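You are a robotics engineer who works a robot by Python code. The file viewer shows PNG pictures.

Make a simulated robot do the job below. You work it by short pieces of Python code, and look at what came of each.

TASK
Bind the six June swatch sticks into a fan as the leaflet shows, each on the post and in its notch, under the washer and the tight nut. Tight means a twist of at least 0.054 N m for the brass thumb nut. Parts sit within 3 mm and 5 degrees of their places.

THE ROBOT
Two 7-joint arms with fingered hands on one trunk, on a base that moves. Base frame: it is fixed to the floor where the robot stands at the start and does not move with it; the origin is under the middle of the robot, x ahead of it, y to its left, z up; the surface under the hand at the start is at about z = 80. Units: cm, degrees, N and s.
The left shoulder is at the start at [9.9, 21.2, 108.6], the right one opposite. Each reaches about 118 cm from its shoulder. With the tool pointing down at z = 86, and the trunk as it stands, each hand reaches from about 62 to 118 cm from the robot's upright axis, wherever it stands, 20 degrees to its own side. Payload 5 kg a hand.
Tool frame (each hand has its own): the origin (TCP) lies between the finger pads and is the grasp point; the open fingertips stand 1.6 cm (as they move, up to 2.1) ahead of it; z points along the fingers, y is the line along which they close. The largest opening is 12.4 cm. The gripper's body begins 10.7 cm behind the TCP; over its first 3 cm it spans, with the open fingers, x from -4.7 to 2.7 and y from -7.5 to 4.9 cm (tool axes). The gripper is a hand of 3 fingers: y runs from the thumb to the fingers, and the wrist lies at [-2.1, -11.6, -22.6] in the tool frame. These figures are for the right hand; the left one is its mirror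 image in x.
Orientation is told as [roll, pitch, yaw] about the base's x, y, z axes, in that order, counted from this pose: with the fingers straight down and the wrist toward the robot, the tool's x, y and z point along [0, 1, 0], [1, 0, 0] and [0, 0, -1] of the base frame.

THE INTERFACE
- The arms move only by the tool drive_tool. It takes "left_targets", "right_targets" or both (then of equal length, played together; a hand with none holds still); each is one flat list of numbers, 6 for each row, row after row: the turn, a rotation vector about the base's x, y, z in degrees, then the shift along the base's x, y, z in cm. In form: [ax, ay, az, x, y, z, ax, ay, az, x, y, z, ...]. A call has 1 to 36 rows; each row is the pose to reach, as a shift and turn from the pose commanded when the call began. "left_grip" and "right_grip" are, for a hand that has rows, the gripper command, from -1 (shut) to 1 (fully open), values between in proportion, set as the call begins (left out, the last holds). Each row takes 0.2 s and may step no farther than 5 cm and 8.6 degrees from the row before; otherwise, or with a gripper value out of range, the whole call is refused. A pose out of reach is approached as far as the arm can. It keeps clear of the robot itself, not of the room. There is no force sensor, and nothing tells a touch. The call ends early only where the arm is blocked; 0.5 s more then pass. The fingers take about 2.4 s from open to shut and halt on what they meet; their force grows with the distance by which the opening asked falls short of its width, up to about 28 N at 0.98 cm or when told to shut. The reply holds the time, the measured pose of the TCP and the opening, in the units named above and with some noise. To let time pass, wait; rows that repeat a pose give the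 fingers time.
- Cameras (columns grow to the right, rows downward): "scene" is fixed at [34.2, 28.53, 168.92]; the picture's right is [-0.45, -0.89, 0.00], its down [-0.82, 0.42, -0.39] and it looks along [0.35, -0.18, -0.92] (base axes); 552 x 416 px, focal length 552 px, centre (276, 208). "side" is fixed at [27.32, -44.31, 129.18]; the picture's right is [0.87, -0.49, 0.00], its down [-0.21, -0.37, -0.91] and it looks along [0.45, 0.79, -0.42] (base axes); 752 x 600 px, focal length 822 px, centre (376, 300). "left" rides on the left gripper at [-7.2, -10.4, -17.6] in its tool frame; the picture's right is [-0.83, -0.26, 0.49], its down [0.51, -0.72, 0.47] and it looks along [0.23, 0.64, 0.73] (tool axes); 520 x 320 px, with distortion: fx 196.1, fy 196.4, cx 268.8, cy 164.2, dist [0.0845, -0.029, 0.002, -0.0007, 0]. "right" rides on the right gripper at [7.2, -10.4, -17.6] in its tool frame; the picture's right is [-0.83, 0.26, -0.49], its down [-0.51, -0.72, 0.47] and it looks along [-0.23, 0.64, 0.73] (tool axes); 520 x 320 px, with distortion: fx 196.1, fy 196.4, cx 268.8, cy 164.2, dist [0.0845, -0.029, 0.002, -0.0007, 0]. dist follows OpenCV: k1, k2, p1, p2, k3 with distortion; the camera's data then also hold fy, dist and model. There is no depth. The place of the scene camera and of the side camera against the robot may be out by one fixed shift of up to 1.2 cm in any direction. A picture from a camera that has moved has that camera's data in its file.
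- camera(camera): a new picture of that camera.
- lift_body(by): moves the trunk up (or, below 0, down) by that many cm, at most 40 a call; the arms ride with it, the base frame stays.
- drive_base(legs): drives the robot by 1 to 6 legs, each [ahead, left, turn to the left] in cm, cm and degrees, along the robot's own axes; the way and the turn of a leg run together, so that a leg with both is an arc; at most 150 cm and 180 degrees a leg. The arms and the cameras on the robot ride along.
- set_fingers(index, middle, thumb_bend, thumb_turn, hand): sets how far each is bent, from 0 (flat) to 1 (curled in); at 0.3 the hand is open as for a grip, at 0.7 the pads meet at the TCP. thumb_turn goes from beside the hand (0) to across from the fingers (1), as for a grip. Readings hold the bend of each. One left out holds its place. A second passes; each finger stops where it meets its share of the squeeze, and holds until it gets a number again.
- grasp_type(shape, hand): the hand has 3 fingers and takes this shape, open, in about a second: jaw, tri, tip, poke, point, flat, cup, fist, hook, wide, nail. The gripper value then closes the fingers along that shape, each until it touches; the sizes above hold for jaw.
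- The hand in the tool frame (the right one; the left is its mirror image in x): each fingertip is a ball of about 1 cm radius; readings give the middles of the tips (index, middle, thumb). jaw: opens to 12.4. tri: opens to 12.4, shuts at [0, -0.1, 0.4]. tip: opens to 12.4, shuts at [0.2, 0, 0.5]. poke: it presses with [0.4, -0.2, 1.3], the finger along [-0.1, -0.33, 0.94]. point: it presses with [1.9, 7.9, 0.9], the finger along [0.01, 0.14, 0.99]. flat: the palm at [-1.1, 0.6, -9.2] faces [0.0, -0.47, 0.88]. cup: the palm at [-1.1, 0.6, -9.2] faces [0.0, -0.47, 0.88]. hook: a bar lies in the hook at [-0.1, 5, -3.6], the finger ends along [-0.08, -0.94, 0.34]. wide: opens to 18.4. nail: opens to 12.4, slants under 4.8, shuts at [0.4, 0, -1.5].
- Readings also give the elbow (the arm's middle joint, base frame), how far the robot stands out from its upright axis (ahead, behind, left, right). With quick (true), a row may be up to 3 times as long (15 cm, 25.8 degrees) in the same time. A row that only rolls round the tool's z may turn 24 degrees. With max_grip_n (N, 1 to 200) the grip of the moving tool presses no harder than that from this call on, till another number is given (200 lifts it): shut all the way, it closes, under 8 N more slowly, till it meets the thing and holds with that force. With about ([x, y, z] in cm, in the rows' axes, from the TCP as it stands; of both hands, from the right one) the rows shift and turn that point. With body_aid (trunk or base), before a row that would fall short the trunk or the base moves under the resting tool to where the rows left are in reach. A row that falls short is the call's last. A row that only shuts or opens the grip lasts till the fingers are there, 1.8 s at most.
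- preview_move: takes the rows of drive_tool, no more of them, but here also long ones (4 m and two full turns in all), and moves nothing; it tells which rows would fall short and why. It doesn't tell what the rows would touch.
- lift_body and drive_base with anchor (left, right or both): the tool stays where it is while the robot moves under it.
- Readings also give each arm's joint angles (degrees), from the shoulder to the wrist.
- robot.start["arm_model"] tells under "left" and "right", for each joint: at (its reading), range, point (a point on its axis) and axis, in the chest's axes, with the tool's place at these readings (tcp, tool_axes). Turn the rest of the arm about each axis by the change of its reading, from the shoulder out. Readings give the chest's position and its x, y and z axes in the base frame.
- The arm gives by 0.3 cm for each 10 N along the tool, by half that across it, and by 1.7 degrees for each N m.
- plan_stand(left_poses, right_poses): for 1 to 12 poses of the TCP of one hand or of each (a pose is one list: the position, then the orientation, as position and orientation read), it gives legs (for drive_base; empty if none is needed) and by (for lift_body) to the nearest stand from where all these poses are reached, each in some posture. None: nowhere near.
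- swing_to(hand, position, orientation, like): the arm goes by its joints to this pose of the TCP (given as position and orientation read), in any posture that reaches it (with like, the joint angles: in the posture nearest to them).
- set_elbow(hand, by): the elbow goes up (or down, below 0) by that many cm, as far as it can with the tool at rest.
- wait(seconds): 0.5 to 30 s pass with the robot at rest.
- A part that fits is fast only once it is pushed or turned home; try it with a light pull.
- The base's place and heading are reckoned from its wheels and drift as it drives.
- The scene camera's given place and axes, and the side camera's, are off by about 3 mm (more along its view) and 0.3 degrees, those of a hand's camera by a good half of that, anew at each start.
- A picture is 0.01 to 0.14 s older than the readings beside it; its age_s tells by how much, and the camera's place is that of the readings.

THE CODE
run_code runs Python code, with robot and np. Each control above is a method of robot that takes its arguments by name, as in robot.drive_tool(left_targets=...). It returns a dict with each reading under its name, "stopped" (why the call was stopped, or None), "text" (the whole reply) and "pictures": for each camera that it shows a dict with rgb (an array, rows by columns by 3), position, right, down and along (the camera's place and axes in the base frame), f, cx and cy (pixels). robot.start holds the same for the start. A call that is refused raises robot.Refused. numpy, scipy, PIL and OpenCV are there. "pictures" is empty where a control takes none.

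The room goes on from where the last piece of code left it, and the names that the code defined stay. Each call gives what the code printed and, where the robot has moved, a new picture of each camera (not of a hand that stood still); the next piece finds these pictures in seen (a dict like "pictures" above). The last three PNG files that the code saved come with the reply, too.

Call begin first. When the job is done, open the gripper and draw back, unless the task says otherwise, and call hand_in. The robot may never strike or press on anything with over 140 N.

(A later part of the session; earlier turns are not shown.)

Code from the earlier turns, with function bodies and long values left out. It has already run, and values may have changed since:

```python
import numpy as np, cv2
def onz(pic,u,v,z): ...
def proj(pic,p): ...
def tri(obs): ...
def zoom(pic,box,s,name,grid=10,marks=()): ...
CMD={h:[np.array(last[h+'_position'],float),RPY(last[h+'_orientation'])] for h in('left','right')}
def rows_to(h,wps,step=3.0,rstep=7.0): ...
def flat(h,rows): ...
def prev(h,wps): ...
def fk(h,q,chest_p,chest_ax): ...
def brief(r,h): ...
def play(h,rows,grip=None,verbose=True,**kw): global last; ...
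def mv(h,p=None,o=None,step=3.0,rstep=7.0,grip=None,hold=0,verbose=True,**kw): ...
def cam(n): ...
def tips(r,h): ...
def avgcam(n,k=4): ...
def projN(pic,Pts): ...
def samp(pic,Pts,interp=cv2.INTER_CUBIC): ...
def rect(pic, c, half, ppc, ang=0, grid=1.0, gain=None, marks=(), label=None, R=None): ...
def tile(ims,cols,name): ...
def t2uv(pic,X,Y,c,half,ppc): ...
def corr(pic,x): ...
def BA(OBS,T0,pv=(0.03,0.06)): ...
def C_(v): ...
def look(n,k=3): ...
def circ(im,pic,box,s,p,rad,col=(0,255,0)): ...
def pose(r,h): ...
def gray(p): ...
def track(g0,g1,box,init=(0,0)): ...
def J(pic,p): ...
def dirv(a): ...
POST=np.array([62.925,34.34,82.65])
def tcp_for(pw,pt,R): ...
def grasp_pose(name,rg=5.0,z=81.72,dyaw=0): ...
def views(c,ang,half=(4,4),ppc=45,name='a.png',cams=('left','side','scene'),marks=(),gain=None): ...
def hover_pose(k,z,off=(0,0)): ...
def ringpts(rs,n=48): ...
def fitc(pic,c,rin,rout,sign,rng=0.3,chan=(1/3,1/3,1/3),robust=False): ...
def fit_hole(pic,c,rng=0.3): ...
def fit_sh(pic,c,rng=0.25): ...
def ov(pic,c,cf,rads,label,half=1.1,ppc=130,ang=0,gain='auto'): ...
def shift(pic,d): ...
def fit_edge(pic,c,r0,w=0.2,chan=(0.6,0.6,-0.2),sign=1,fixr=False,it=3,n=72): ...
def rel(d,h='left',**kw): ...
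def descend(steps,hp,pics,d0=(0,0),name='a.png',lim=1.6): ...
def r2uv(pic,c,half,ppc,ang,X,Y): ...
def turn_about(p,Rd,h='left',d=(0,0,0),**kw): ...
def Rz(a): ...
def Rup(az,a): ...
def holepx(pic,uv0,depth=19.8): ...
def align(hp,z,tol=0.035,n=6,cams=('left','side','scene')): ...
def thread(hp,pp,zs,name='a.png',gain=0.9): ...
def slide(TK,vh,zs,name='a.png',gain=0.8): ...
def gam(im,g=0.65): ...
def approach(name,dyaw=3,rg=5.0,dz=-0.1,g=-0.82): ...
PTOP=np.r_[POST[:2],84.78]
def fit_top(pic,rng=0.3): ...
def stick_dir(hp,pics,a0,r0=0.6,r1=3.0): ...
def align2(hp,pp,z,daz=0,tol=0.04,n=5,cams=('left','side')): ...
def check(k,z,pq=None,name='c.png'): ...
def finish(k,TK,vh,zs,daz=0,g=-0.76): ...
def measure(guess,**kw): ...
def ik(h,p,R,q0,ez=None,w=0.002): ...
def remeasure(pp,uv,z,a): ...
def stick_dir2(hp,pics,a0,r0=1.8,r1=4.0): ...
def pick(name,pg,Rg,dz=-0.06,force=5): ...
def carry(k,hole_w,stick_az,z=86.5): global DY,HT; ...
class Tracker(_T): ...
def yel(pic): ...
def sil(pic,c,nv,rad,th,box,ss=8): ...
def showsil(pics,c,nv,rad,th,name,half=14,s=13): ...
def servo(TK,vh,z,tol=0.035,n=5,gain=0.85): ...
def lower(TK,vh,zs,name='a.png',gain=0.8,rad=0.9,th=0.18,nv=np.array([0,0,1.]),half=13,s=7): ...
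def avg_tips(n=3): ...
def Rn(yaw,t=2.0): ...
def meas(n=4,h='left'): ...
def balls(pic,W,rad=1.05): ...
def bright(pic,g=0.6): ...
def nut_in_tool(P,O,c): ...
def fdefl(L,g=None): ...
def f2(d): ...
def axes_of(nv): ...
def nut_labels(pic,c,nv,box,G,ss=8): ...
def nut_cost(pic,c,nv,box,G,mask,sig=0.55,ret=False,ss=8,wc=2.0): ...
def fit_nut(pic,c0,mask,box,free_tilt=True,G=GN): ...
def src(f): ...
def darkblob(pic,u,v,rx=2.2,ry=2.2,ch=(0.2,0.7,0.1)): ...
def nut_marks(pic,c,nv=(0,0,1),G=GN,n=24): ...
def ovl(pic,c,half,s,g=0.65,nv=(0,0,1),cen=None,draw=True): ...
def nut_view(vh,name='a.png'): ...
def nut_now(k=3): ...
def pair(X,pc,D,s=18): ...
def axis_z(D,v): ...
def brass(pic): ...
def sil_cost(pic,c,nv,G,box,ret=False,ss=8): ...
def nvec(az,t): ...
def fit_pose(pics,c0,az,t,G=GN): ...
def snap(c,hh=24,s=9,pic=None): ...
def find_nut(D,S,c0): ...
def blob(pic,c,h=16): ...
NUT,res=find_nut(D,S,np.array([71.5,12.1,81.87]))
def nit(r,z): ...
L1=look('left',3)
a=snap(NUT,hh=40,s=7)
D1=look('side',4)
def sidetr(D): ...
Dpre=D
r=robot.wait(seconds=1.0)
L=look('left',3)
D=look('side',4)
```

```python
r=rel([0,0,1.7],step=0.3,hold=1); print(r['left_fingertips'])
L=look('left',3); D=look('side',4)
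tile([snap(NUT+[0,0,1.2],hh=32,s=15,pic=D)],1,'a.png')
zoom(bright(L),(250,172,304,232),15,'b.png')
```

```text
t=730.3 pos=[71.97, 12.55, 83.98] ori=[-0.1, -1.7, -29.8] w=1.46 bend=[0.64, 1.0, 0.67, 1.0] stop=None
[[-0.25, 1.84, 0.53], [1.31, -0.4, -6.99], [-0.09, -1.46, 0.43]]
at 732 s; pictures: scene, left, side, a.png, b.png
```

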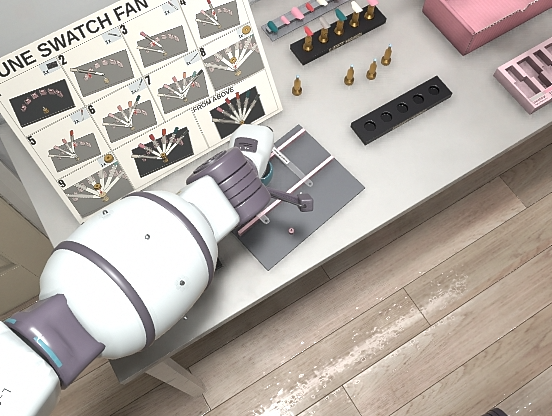

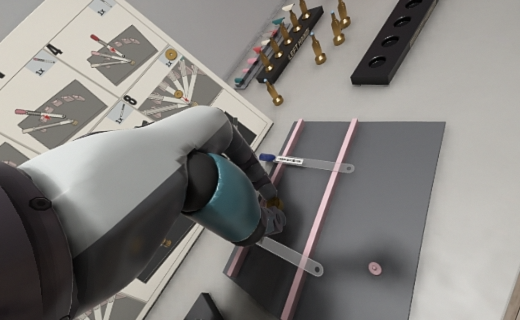

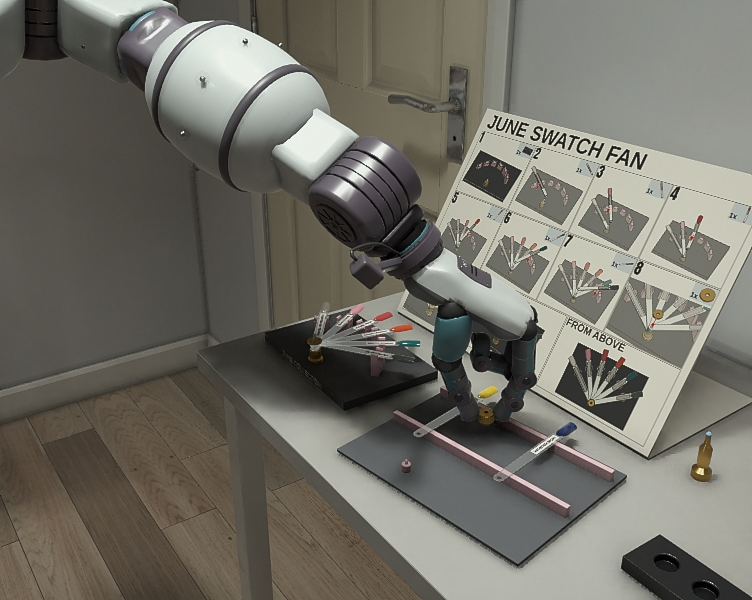

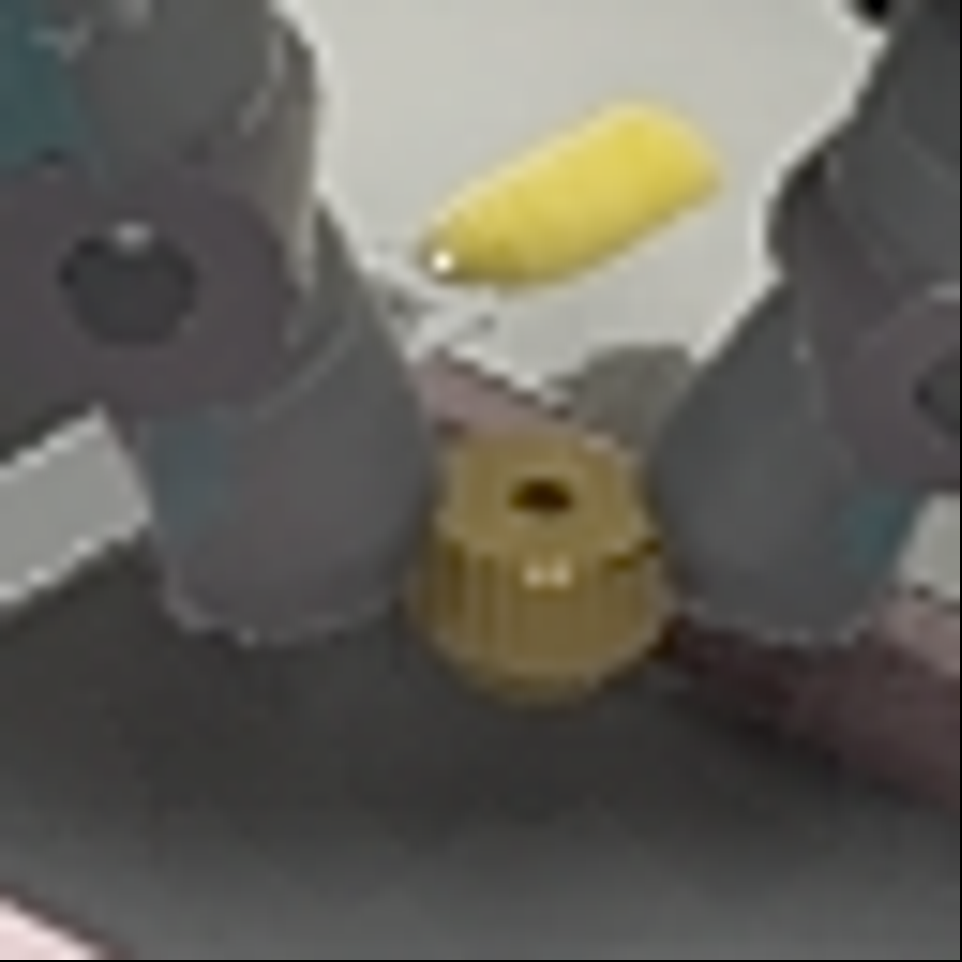

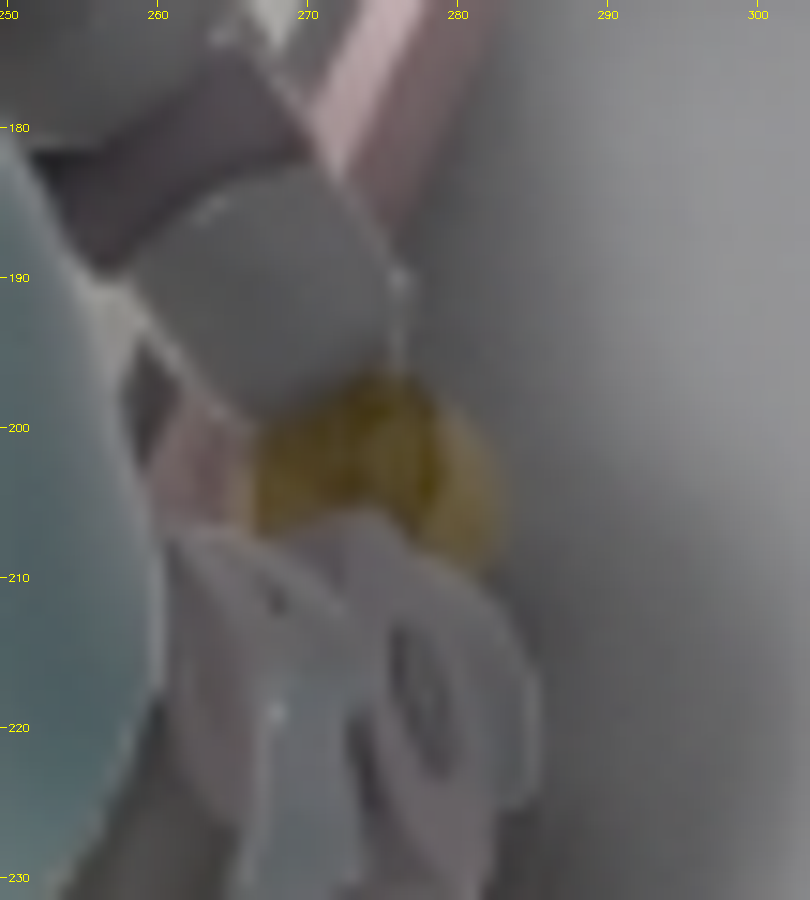

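```python
sh=track(gray(Dpre),gray(D),(540,440,630,500)); print('mat shift px',sh, track(gray(Dpre),gray(D),(395,455,418,478)))
dm=onz(D,560+sh[0],460+sh[1],81.7)-onz(D,560,460,81.7); print(dm)
RAILP=np.array([74.89,12.42,81.72])+dm; RD=dirv(-76); RN=dirv(14)
u=proj(D,NUT+[0.3,-0.1,1.6]); b=darkblob(D,485.6,412.4,ry=1.8); print(u,b[:2])
X,res=tri([(L,272.4,204.2),(D,b[0],b[1])]); print(X,res,nut_in_tool(np.array(r['left_position']),r['left_orientation'],X))
tg=RAILP+RD*((X-RAILP)@RD+0.8); tg[2]=X[2]; print(tg)
TK=Tracker(L,X); LN0=L
r=rel(tg-X,step=0.5,hold=1)
L=look('left',3); D=look('side',4); vh,pc=TK(L); u=proj(D,vh); b=darkblob(D,u[0],u[1],ry=1.8)
X2,res=tri([(pc,272.4,204.2),(D,b[0],b[1])]); print('virtual',vh,'nut',X2,'off rail',(X2-RAILP)@RN)
rl=[proj(D,RAILP+RD*t+RN*s) for t in np.arange(-3,6,0.7) for s in (-0.36,0.36)]
u=proj(D,X2); zoom(bright(D,0.65),(int(u[0])-32,int(u[1])-22,int(u[0])+32,int(u[1])+36),15,'a.png',grid=0,marks=rl+[proj(D,np.r_[X2[:2],81.72])])
```

```text
mat shift px [0.051 0.027] [ 0.095 -0.047]
[ 0.001 -0.006  0.   ]
[485.529 411.751] [485.59 411.54]
[71.956 12.225 83.547] [array([-0.2, -0.2]), array([-0.3,  0.2])] [-0.288  0.137  0.438]
[74.957 12.149 83.547]
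t=735.4 pos=[74.89, 12.52, 83.92] ori=[-0.1, -1.6, -29.8] w=1.46 bend=[0.64, 1.0, 0.67, 1.0] stop=None
virtual [75.    12.255 83.467] nut [74.965 12.259 83.471] off rail 0.033625925971808315
at 737 s; pictures: scene, left, side, a.png
```

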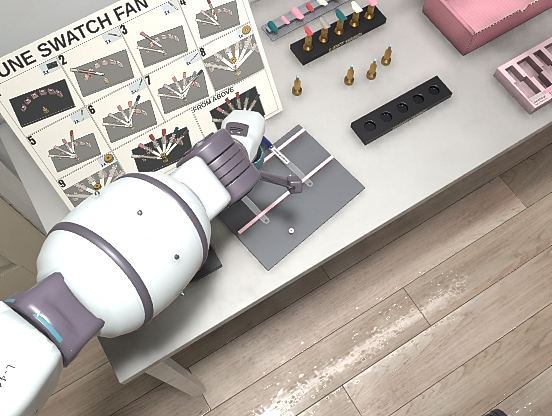

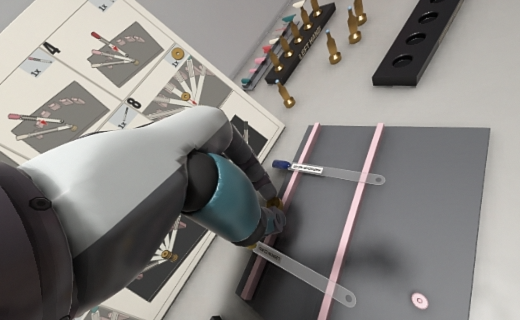

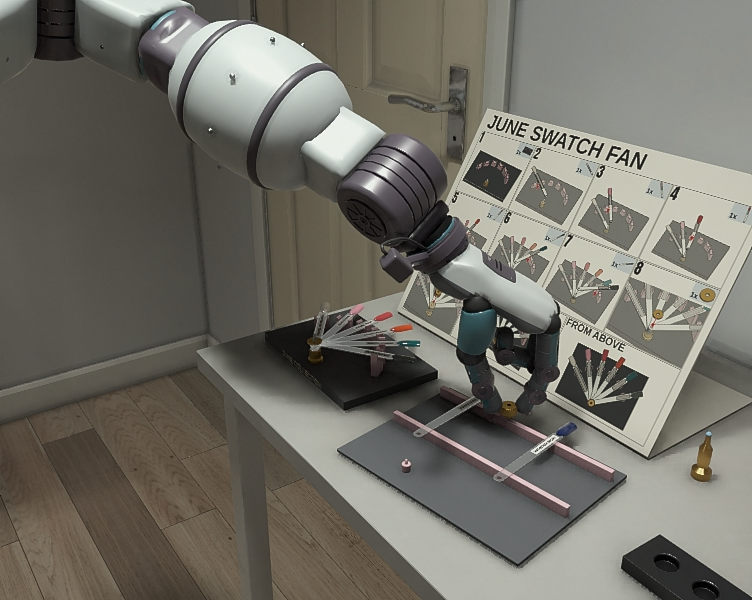

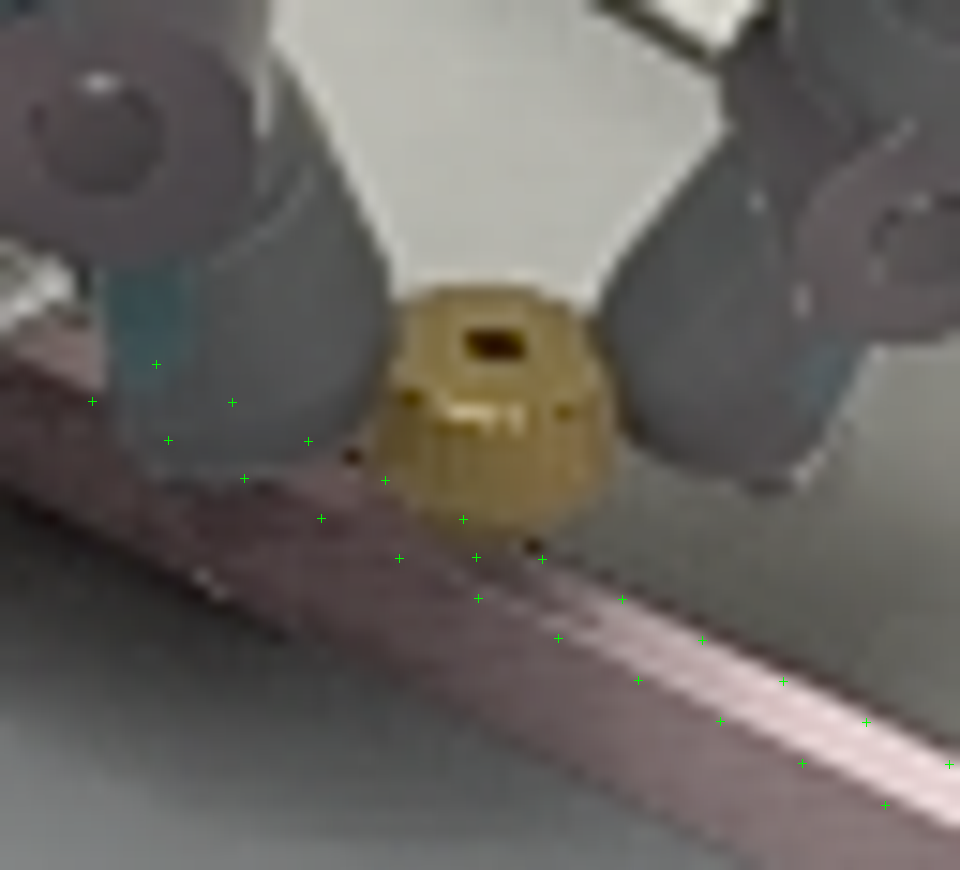

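```python
RAILP=RAILP+0.05*RN
ims=[]
for dz in (-0.3,-0.15,-0.1):
    e=-RN*((X2-RAILP)@RN)*0.7; e[2]=dz
    r=rel(e,step=0.1,verbose=False)
    L=look('left',3); D=look('side',4); vh,pc=TK(L); u=proj(D,vh); b=darkblob(D,u[0],u[1],ry=1.8)
    X2,res=tri([(pc,272.4,204.2),(D,b[0],b[1])]); print('virtual',vh.round(2),'nut',X2.round(2),'off rail',round((X2-RAILP)@RN,3),'hole-virtual px',(b[:2]-u).round(2),r['left_width'])
    ims.append(snap(np.array([75,12.25,82.6]),hh=24,s=9,pic=D))
    if vh[2]<82.98: break
tile(ims,3,'a.png')
```

```text
virtual [75.   12.25 83.25] nut [74.99 12.26 83.21] off rail 0.006 hole-virtual px [-0.09  0.23] 1.46
virtual [75.01 12.25 83.05] nut [74.93 12.25 83.11] off rail -0.051 hole-virtual px [-0.5  -0.32] 1.54
virtual [75.   12.26 83.  ] nut [74.89 12.26 83.11] off rail -0.089 hole-virtual px [-0.72 -0.64] 1.55
at 745 s; pictures: scene, left, side, a.png
```

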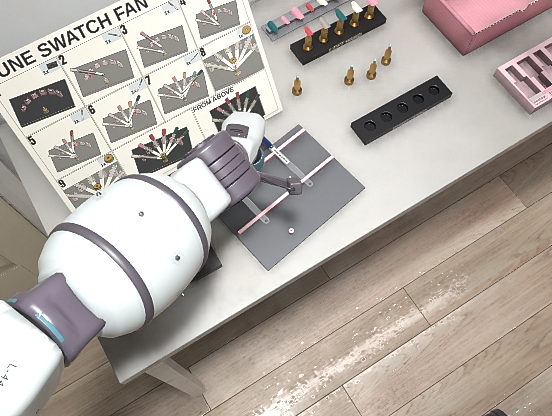

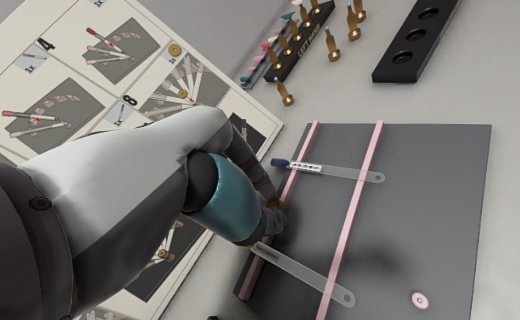

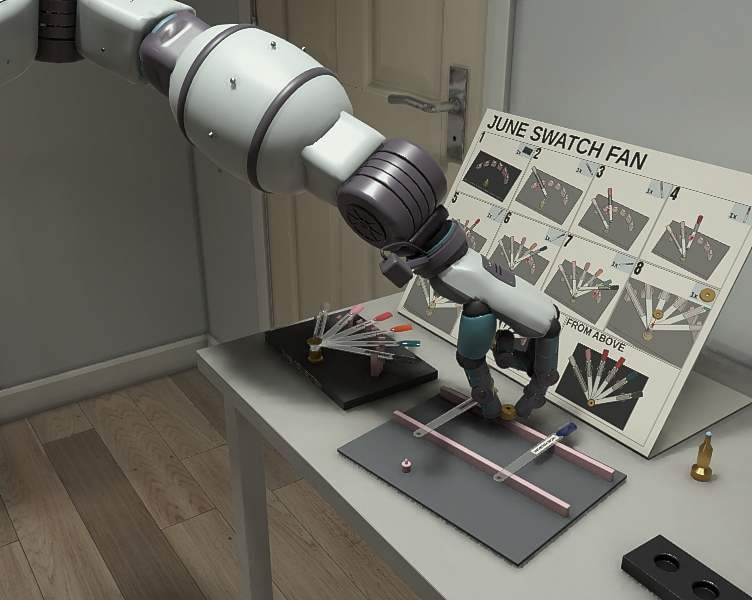

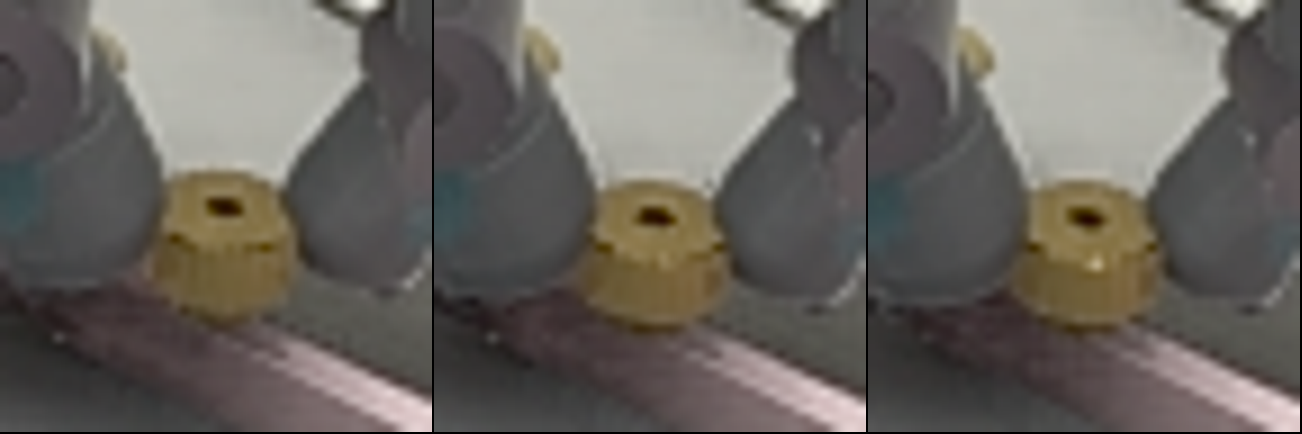

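```python
print([ (z,round((onz(D,b[0],b[1],z)-RAILP)@RN,3)) for z in (83.0,83.05,83.1)])
r=rel([0,0,0],grip=-0.64,hold=5); print(r['left_fingertips'])
L=look('left',4); D=look('side',5); vh,pc=TK(L); u=proj(D,X2); b=darkblob(D,u[0],u[1],ry=1.8); a=darkblob(L,272.0,204.2)
X2,res=tri([(pc,a[0],a[1]),(D,b[0],b[1])]); print(a[:2],b[:2],X2,res,(X2-RAILP)@RN, nut_in_tool(np.array(r['left_position']),r['left_orientation'],X2))
tile([snap(np.array([75,12.25,82.6]),hh=32,s=14,pic=D)],1,'a.png')
zoom(bright(L),(250,172,304,232),15,'b.png')
```

```text
[(83.0, np.float64(0.063)), (83.05, np.float64(-0.002)), (83.1, np.float64(-0.067))]
t=749.6 pos=[74.88, 12.48, 83.35] ori=[-0.1, -1.7, -29.9] w=2.29 bend=[0.62, 0.93, 0.64, 1.0] stop=None
[[-0.18, 2.15, 0.46], [1.32, -0.42, -5.67], [-0.04, -2.16, 0.37]]
[271.56 203.96] [508.01 407.64] [74.985 12.297 83.063] [array([0., 0.]), array([ 0., -0.])] 0.012744954102372164 [-0.106  0.174  0.293]
at 751 s; pictures: scene, left, side, a.png, b.png
```

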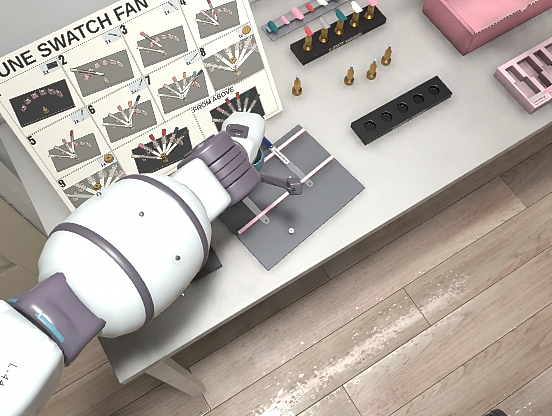

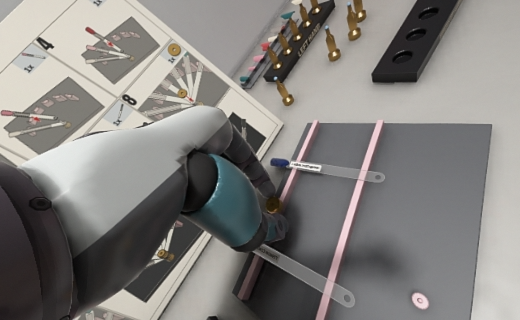

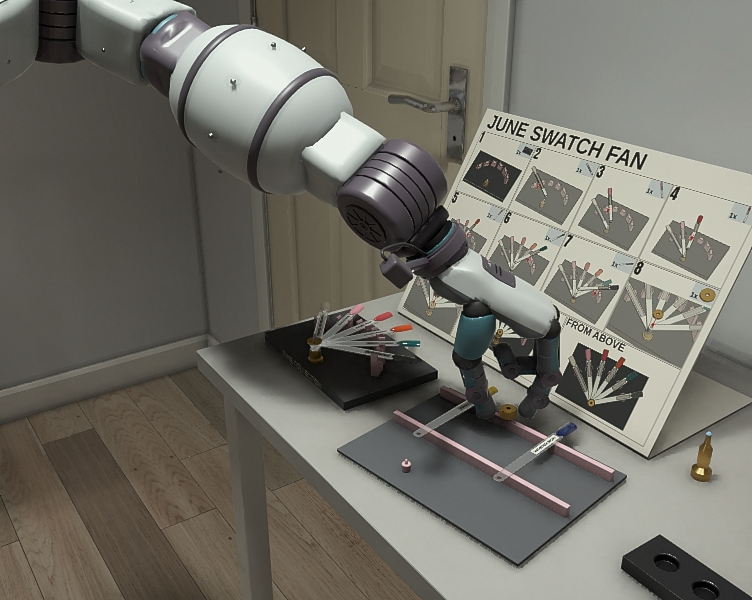

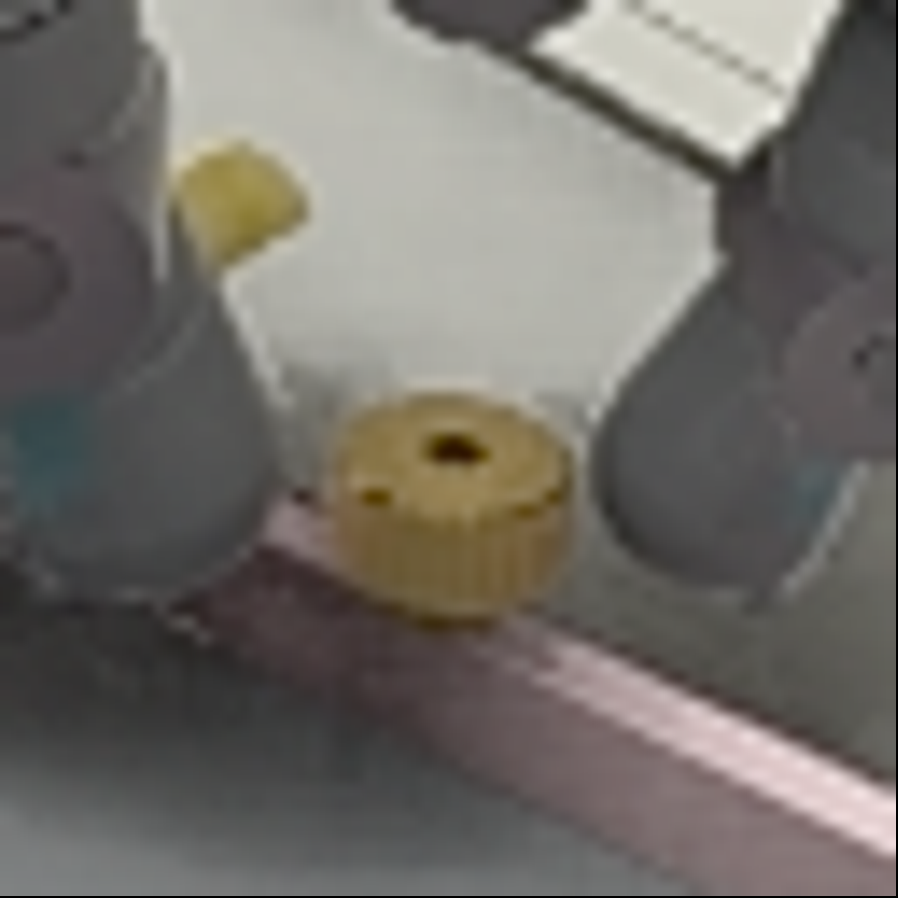

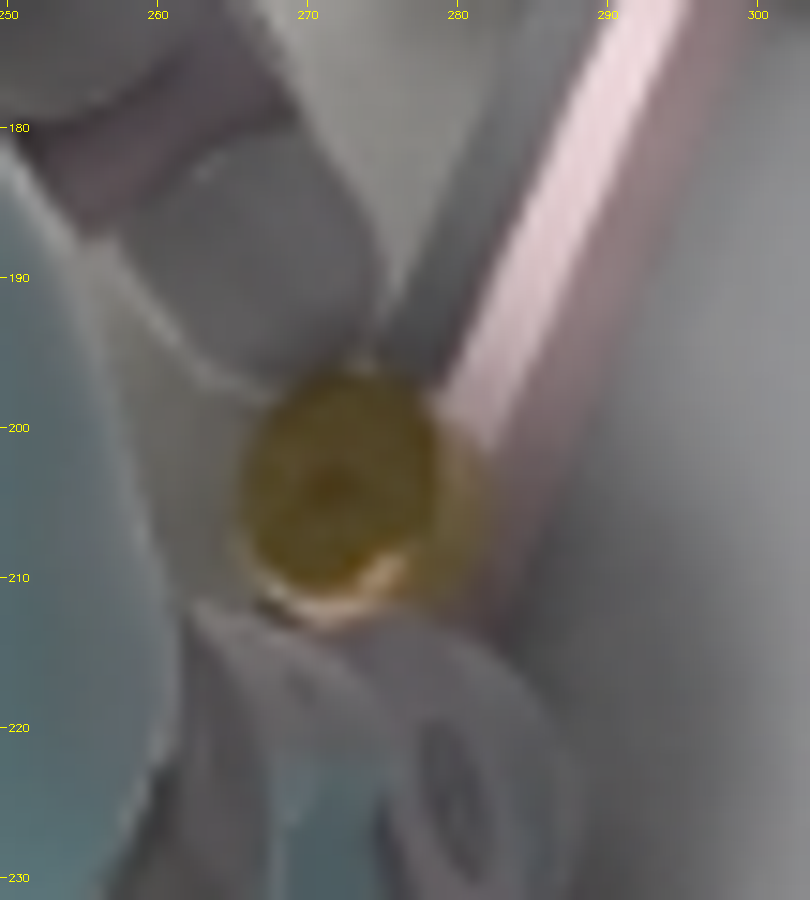

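```python
NR=X2.copy()
def nut_tool(pc_nominal,pc,X,r):
    # nut in the tool frame through the tracked camera pose
    M=lambda p:np.array([p['right'],p['down'],p['along']])
    v=M(pc)@(X-pc['position']); Xn=pc_nominal['position']+M(pc_nominal).T@v
    return nut_in_tool(np.array(r['left_position']),r['left_orientation'],Xn)
print(nut_tool(L,pc,NR,r))
r=rel([0,0,-0.36],step=0.1,hold=1)
L=look('left',4); D=look('side',5); vh,pc=TK(L); t=nut_tool(L,pc,NR,r); print(t,nut_in_tool(np.array(r['left_position']),r['left_orientation'],NR),r['left_fingertips'])
b=darkblob(D,508,407.6,ry=1.8); print(b[:2])
tile([snap(np.array([75,12.25,82.6]),hh=32,s=14,pic=D)],1,'a.png')
zoom(bright(L),(250,172,304,232),15,'b.png',marks=[proj(pc,NR)])
```

```text
[-0.205  0.007  0.183]
t=754.4 pos=[74.9, 12.45, 83.1] ori=[-0.1, -1.7, -29.9] w=2.29 bend=[0.62, 0.93, 0.64, 1.0] stop=None
[-0.213  0.067  0.052] [-0.09   0.149  0.042] [[-0.18, 2.15, 0.46], [1.32, -0.42, -5.67], [-0.04, -2.16, 0.37]]
[507.97 407.67]
at 756 s; pictures: scene, side, a.png, b.png
```

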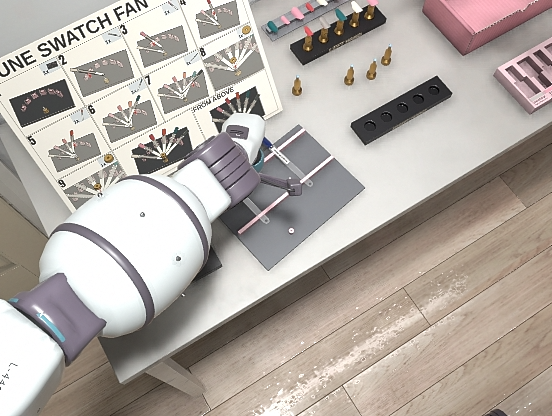

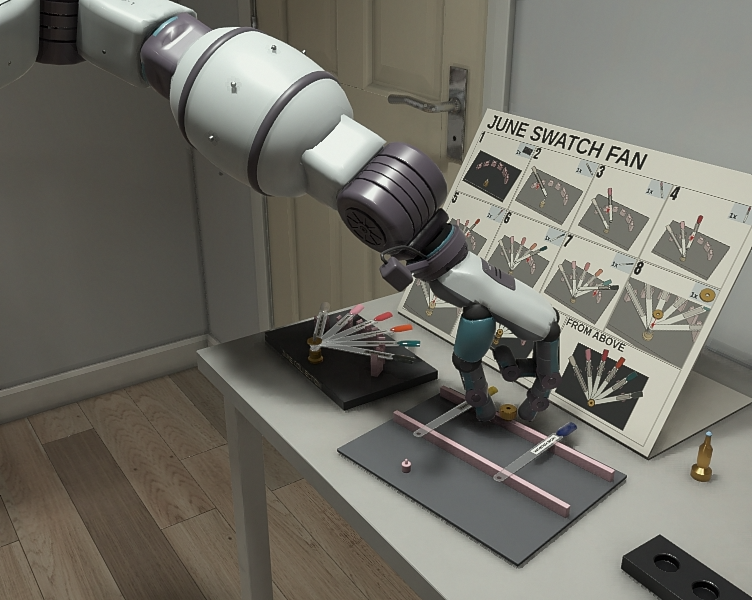

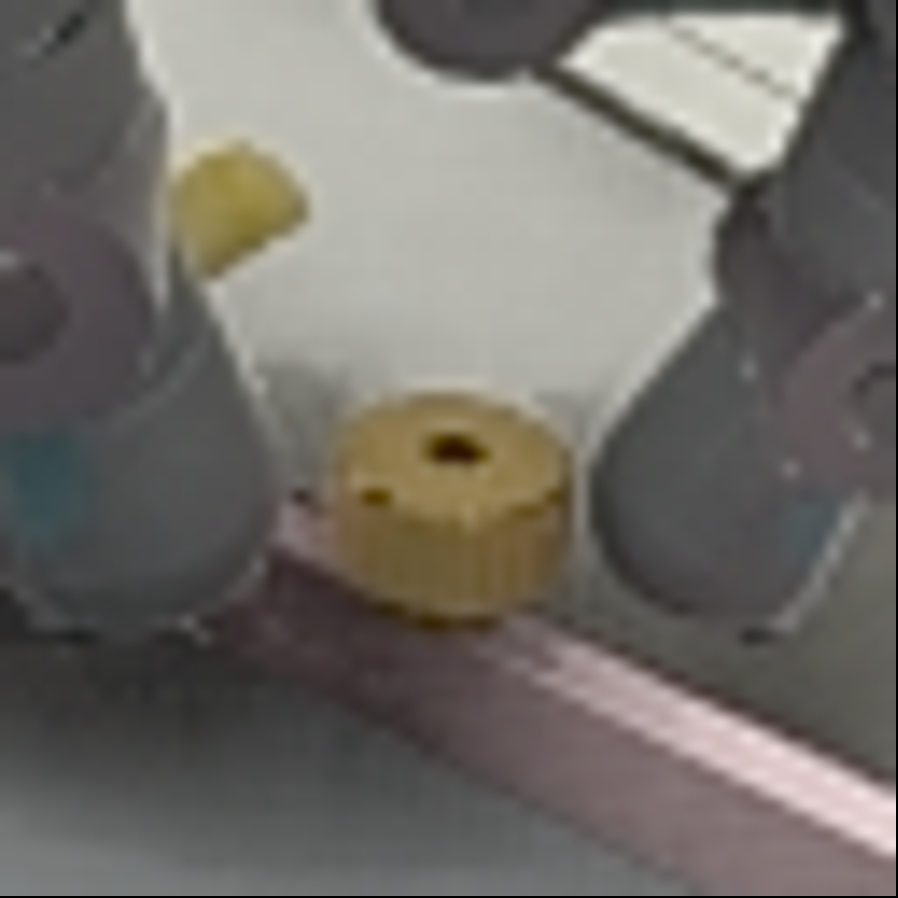

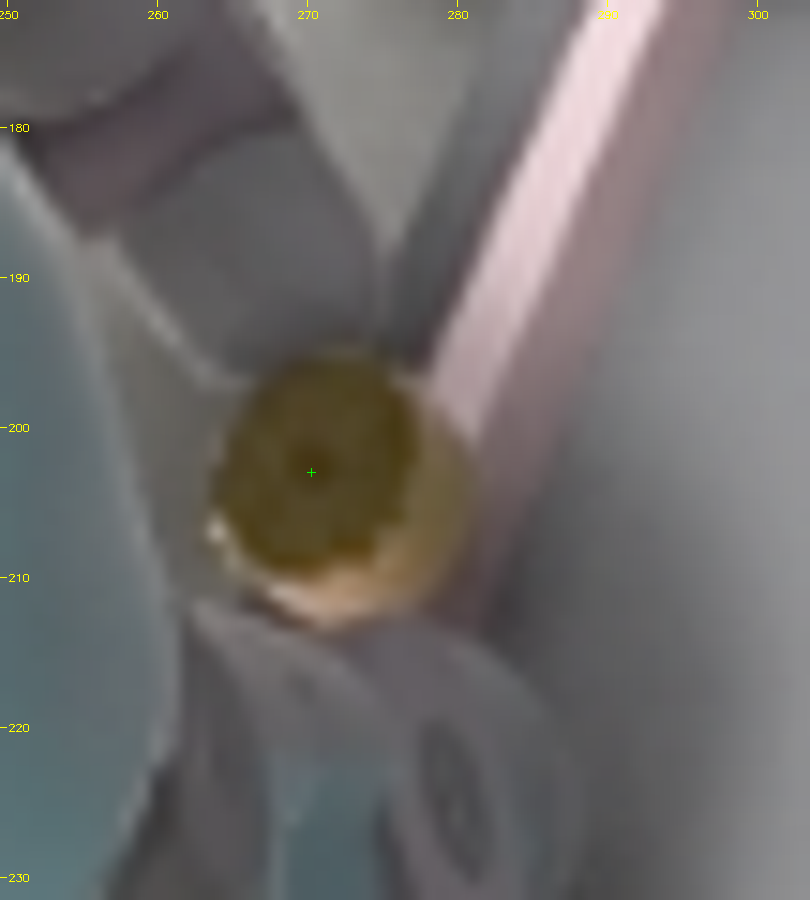

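```python
r=rel([0,0,0],grip=-1,hold=8,max_grip_n=5)
r=robot.wait(seconds=1.0); print(r['left_width'],r['left_fingertips'])
D0=look('side',4)
r=rel([0,0,1.2],step=0.3,hold=1); print(r['left_fingertips'])
L=look('left',4); D=look('side',5)
tile([snap(np.array([75,12.25,82.6]),hh=22,s=12,pic=D0),snap(np.array([75,12.25,83.8]),hh=22,s=12,pic=D)],2,'a.png')
zoom(bright(L),(250,172,304,232),15,'b.png')
```

```text
t=760.7 pos=[74.9, 12.45, 83.1] ori=[-0.1, -1.7, -29.9] w=1.03 bend=[0.64, 1.0, 0.67, 1.0] stop=None
1.03 [[-0.18, 1.72, 0.62], [1.29, -0.3, -6.92], [-0.06, -1.62, 0.36]]
t=764.0 pos=[74.84, 12.56, 84.27] ori=[-0.1, -1.7, -29.8] w=1.03 bend=[0.64, 1.0, 0.67, 1.0] stop=None
[[-0.18, 1.72, 0.62], [1.29, -0.3, -6.92], [-0.06, -1.62, 0.36]]
at 766 s; pictures: scene, left, side, a.png, b.png
```

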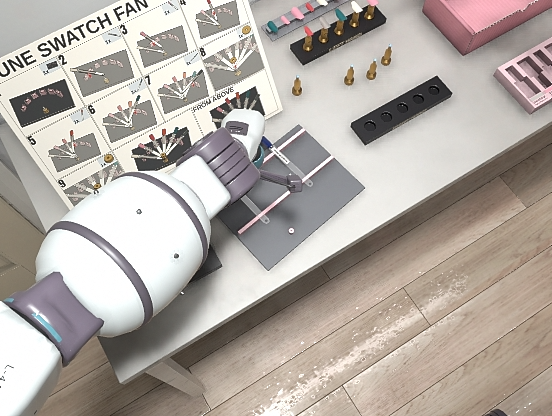

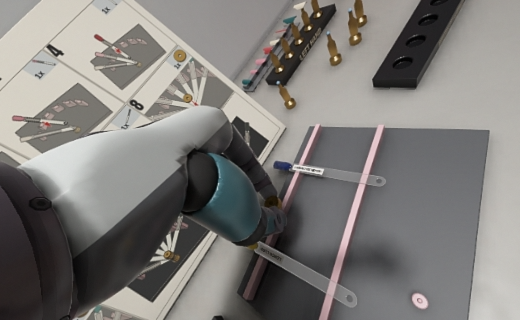

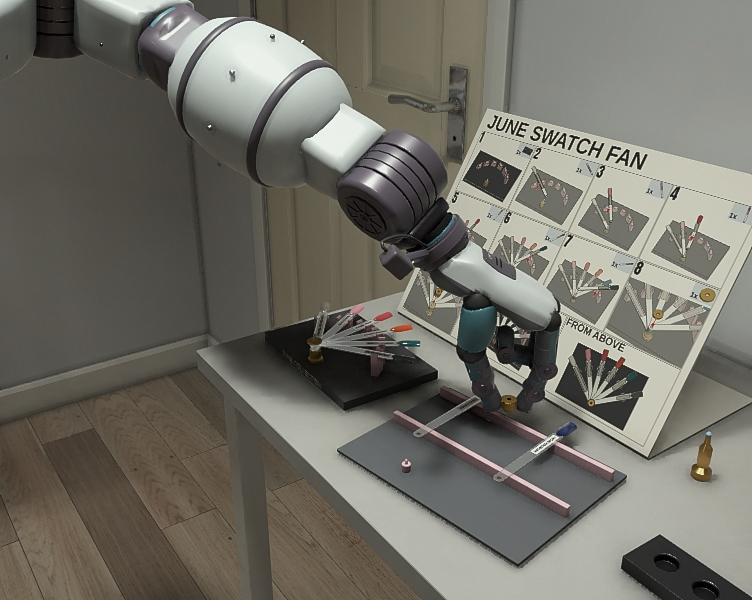

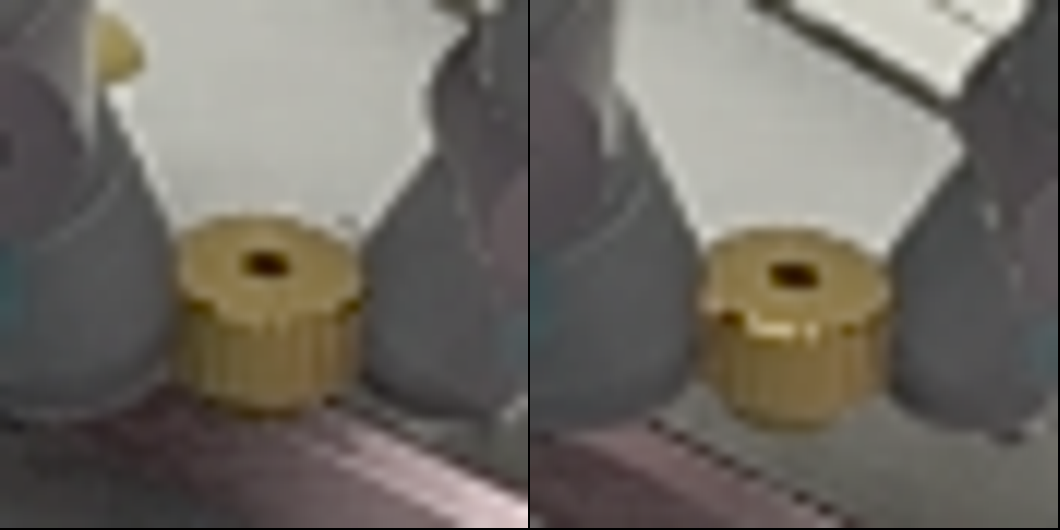

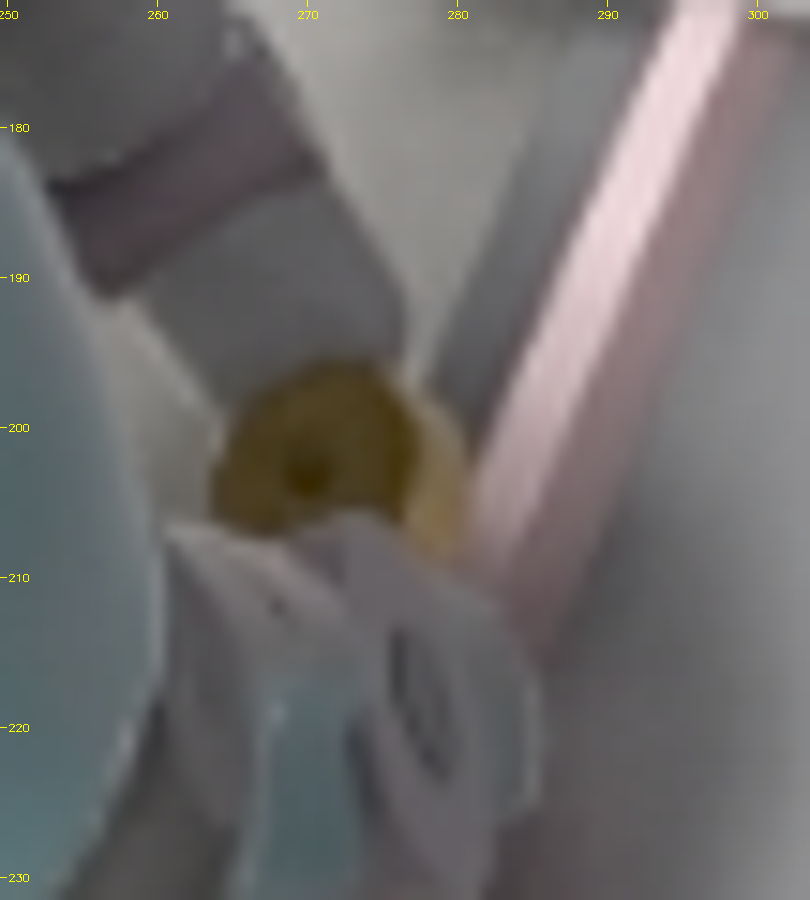

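```python
LG=L
rel([-1,0,5],step=1.0,verbose=False)
R1=Rn(-18,1.8)
mv('left',np.r_[POST[:2],90]+2.0*dirv(72),R1,step=1.5,verbose=False)
r=mv('left',np.r_[POST[:2],87.0]+2.0*dirv(72),R1,step=0.6,hold=2)
print(r['left_fingertips'],r['left_joint angles'])
L=look('left',5); D=look('side',6); S=look('scene',6)
WC=np.array([POST[0]+0.18,POST[1]-0.03,84.0])
wl=fit_edge(L,WC,0.88,chan=(1,0,-1),sign=1); ws=fit_edge(S,WC,0.88,chan=(1,0,-1),sign=1); print('left',wl,'scene',ws)
zoom(bright(L),(255,185,311,231),18,'b.png',grid=5,marks=[proj(L,WC)])
u=proj(D,PTOP)
zoom(bright(D,0.7),(int(u[0])-24,int(u[1])-36,int(u[0])+24,int(u[1])+14),19,'a.png',grid=5,marks=[proj(D,WC)])
u=proj(S,WC); zoom(bright(S,0.8),(int(u[0])-22,int(u[1])-16,int(u[0])+14,int(u[1])+14),25,'c.png',grid=5,marks=[u,proj(S,WC+[0,0,0.8])])
```

```text
t=775.5 pos=[63.62, 36.22, 87.11] ori=[0.0, -1.8, -18.1] w=1.03 bend=[0.64, 1.0, 0.67, 1.0] stop=None
[[-0.18, 1.72, 0.62], [1.29, -0.3, -6.92], [-0.14, -1.53, 0.39]] [-17.1, 97.1, 45.4, 126.1, 70.2, -47.4, 32.0]
left (array([62.877, 34.334, 84.   ]), np.float64(0.8927345478187505), np.float64(0.625)) scene (array([63.038, 34.363, 84.   ]), np.float64(0.8795495920434646), np.float64(0.4722222222222222))
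at 779 s; pictures: scene, left, side, b.png, a.png, c.png
```

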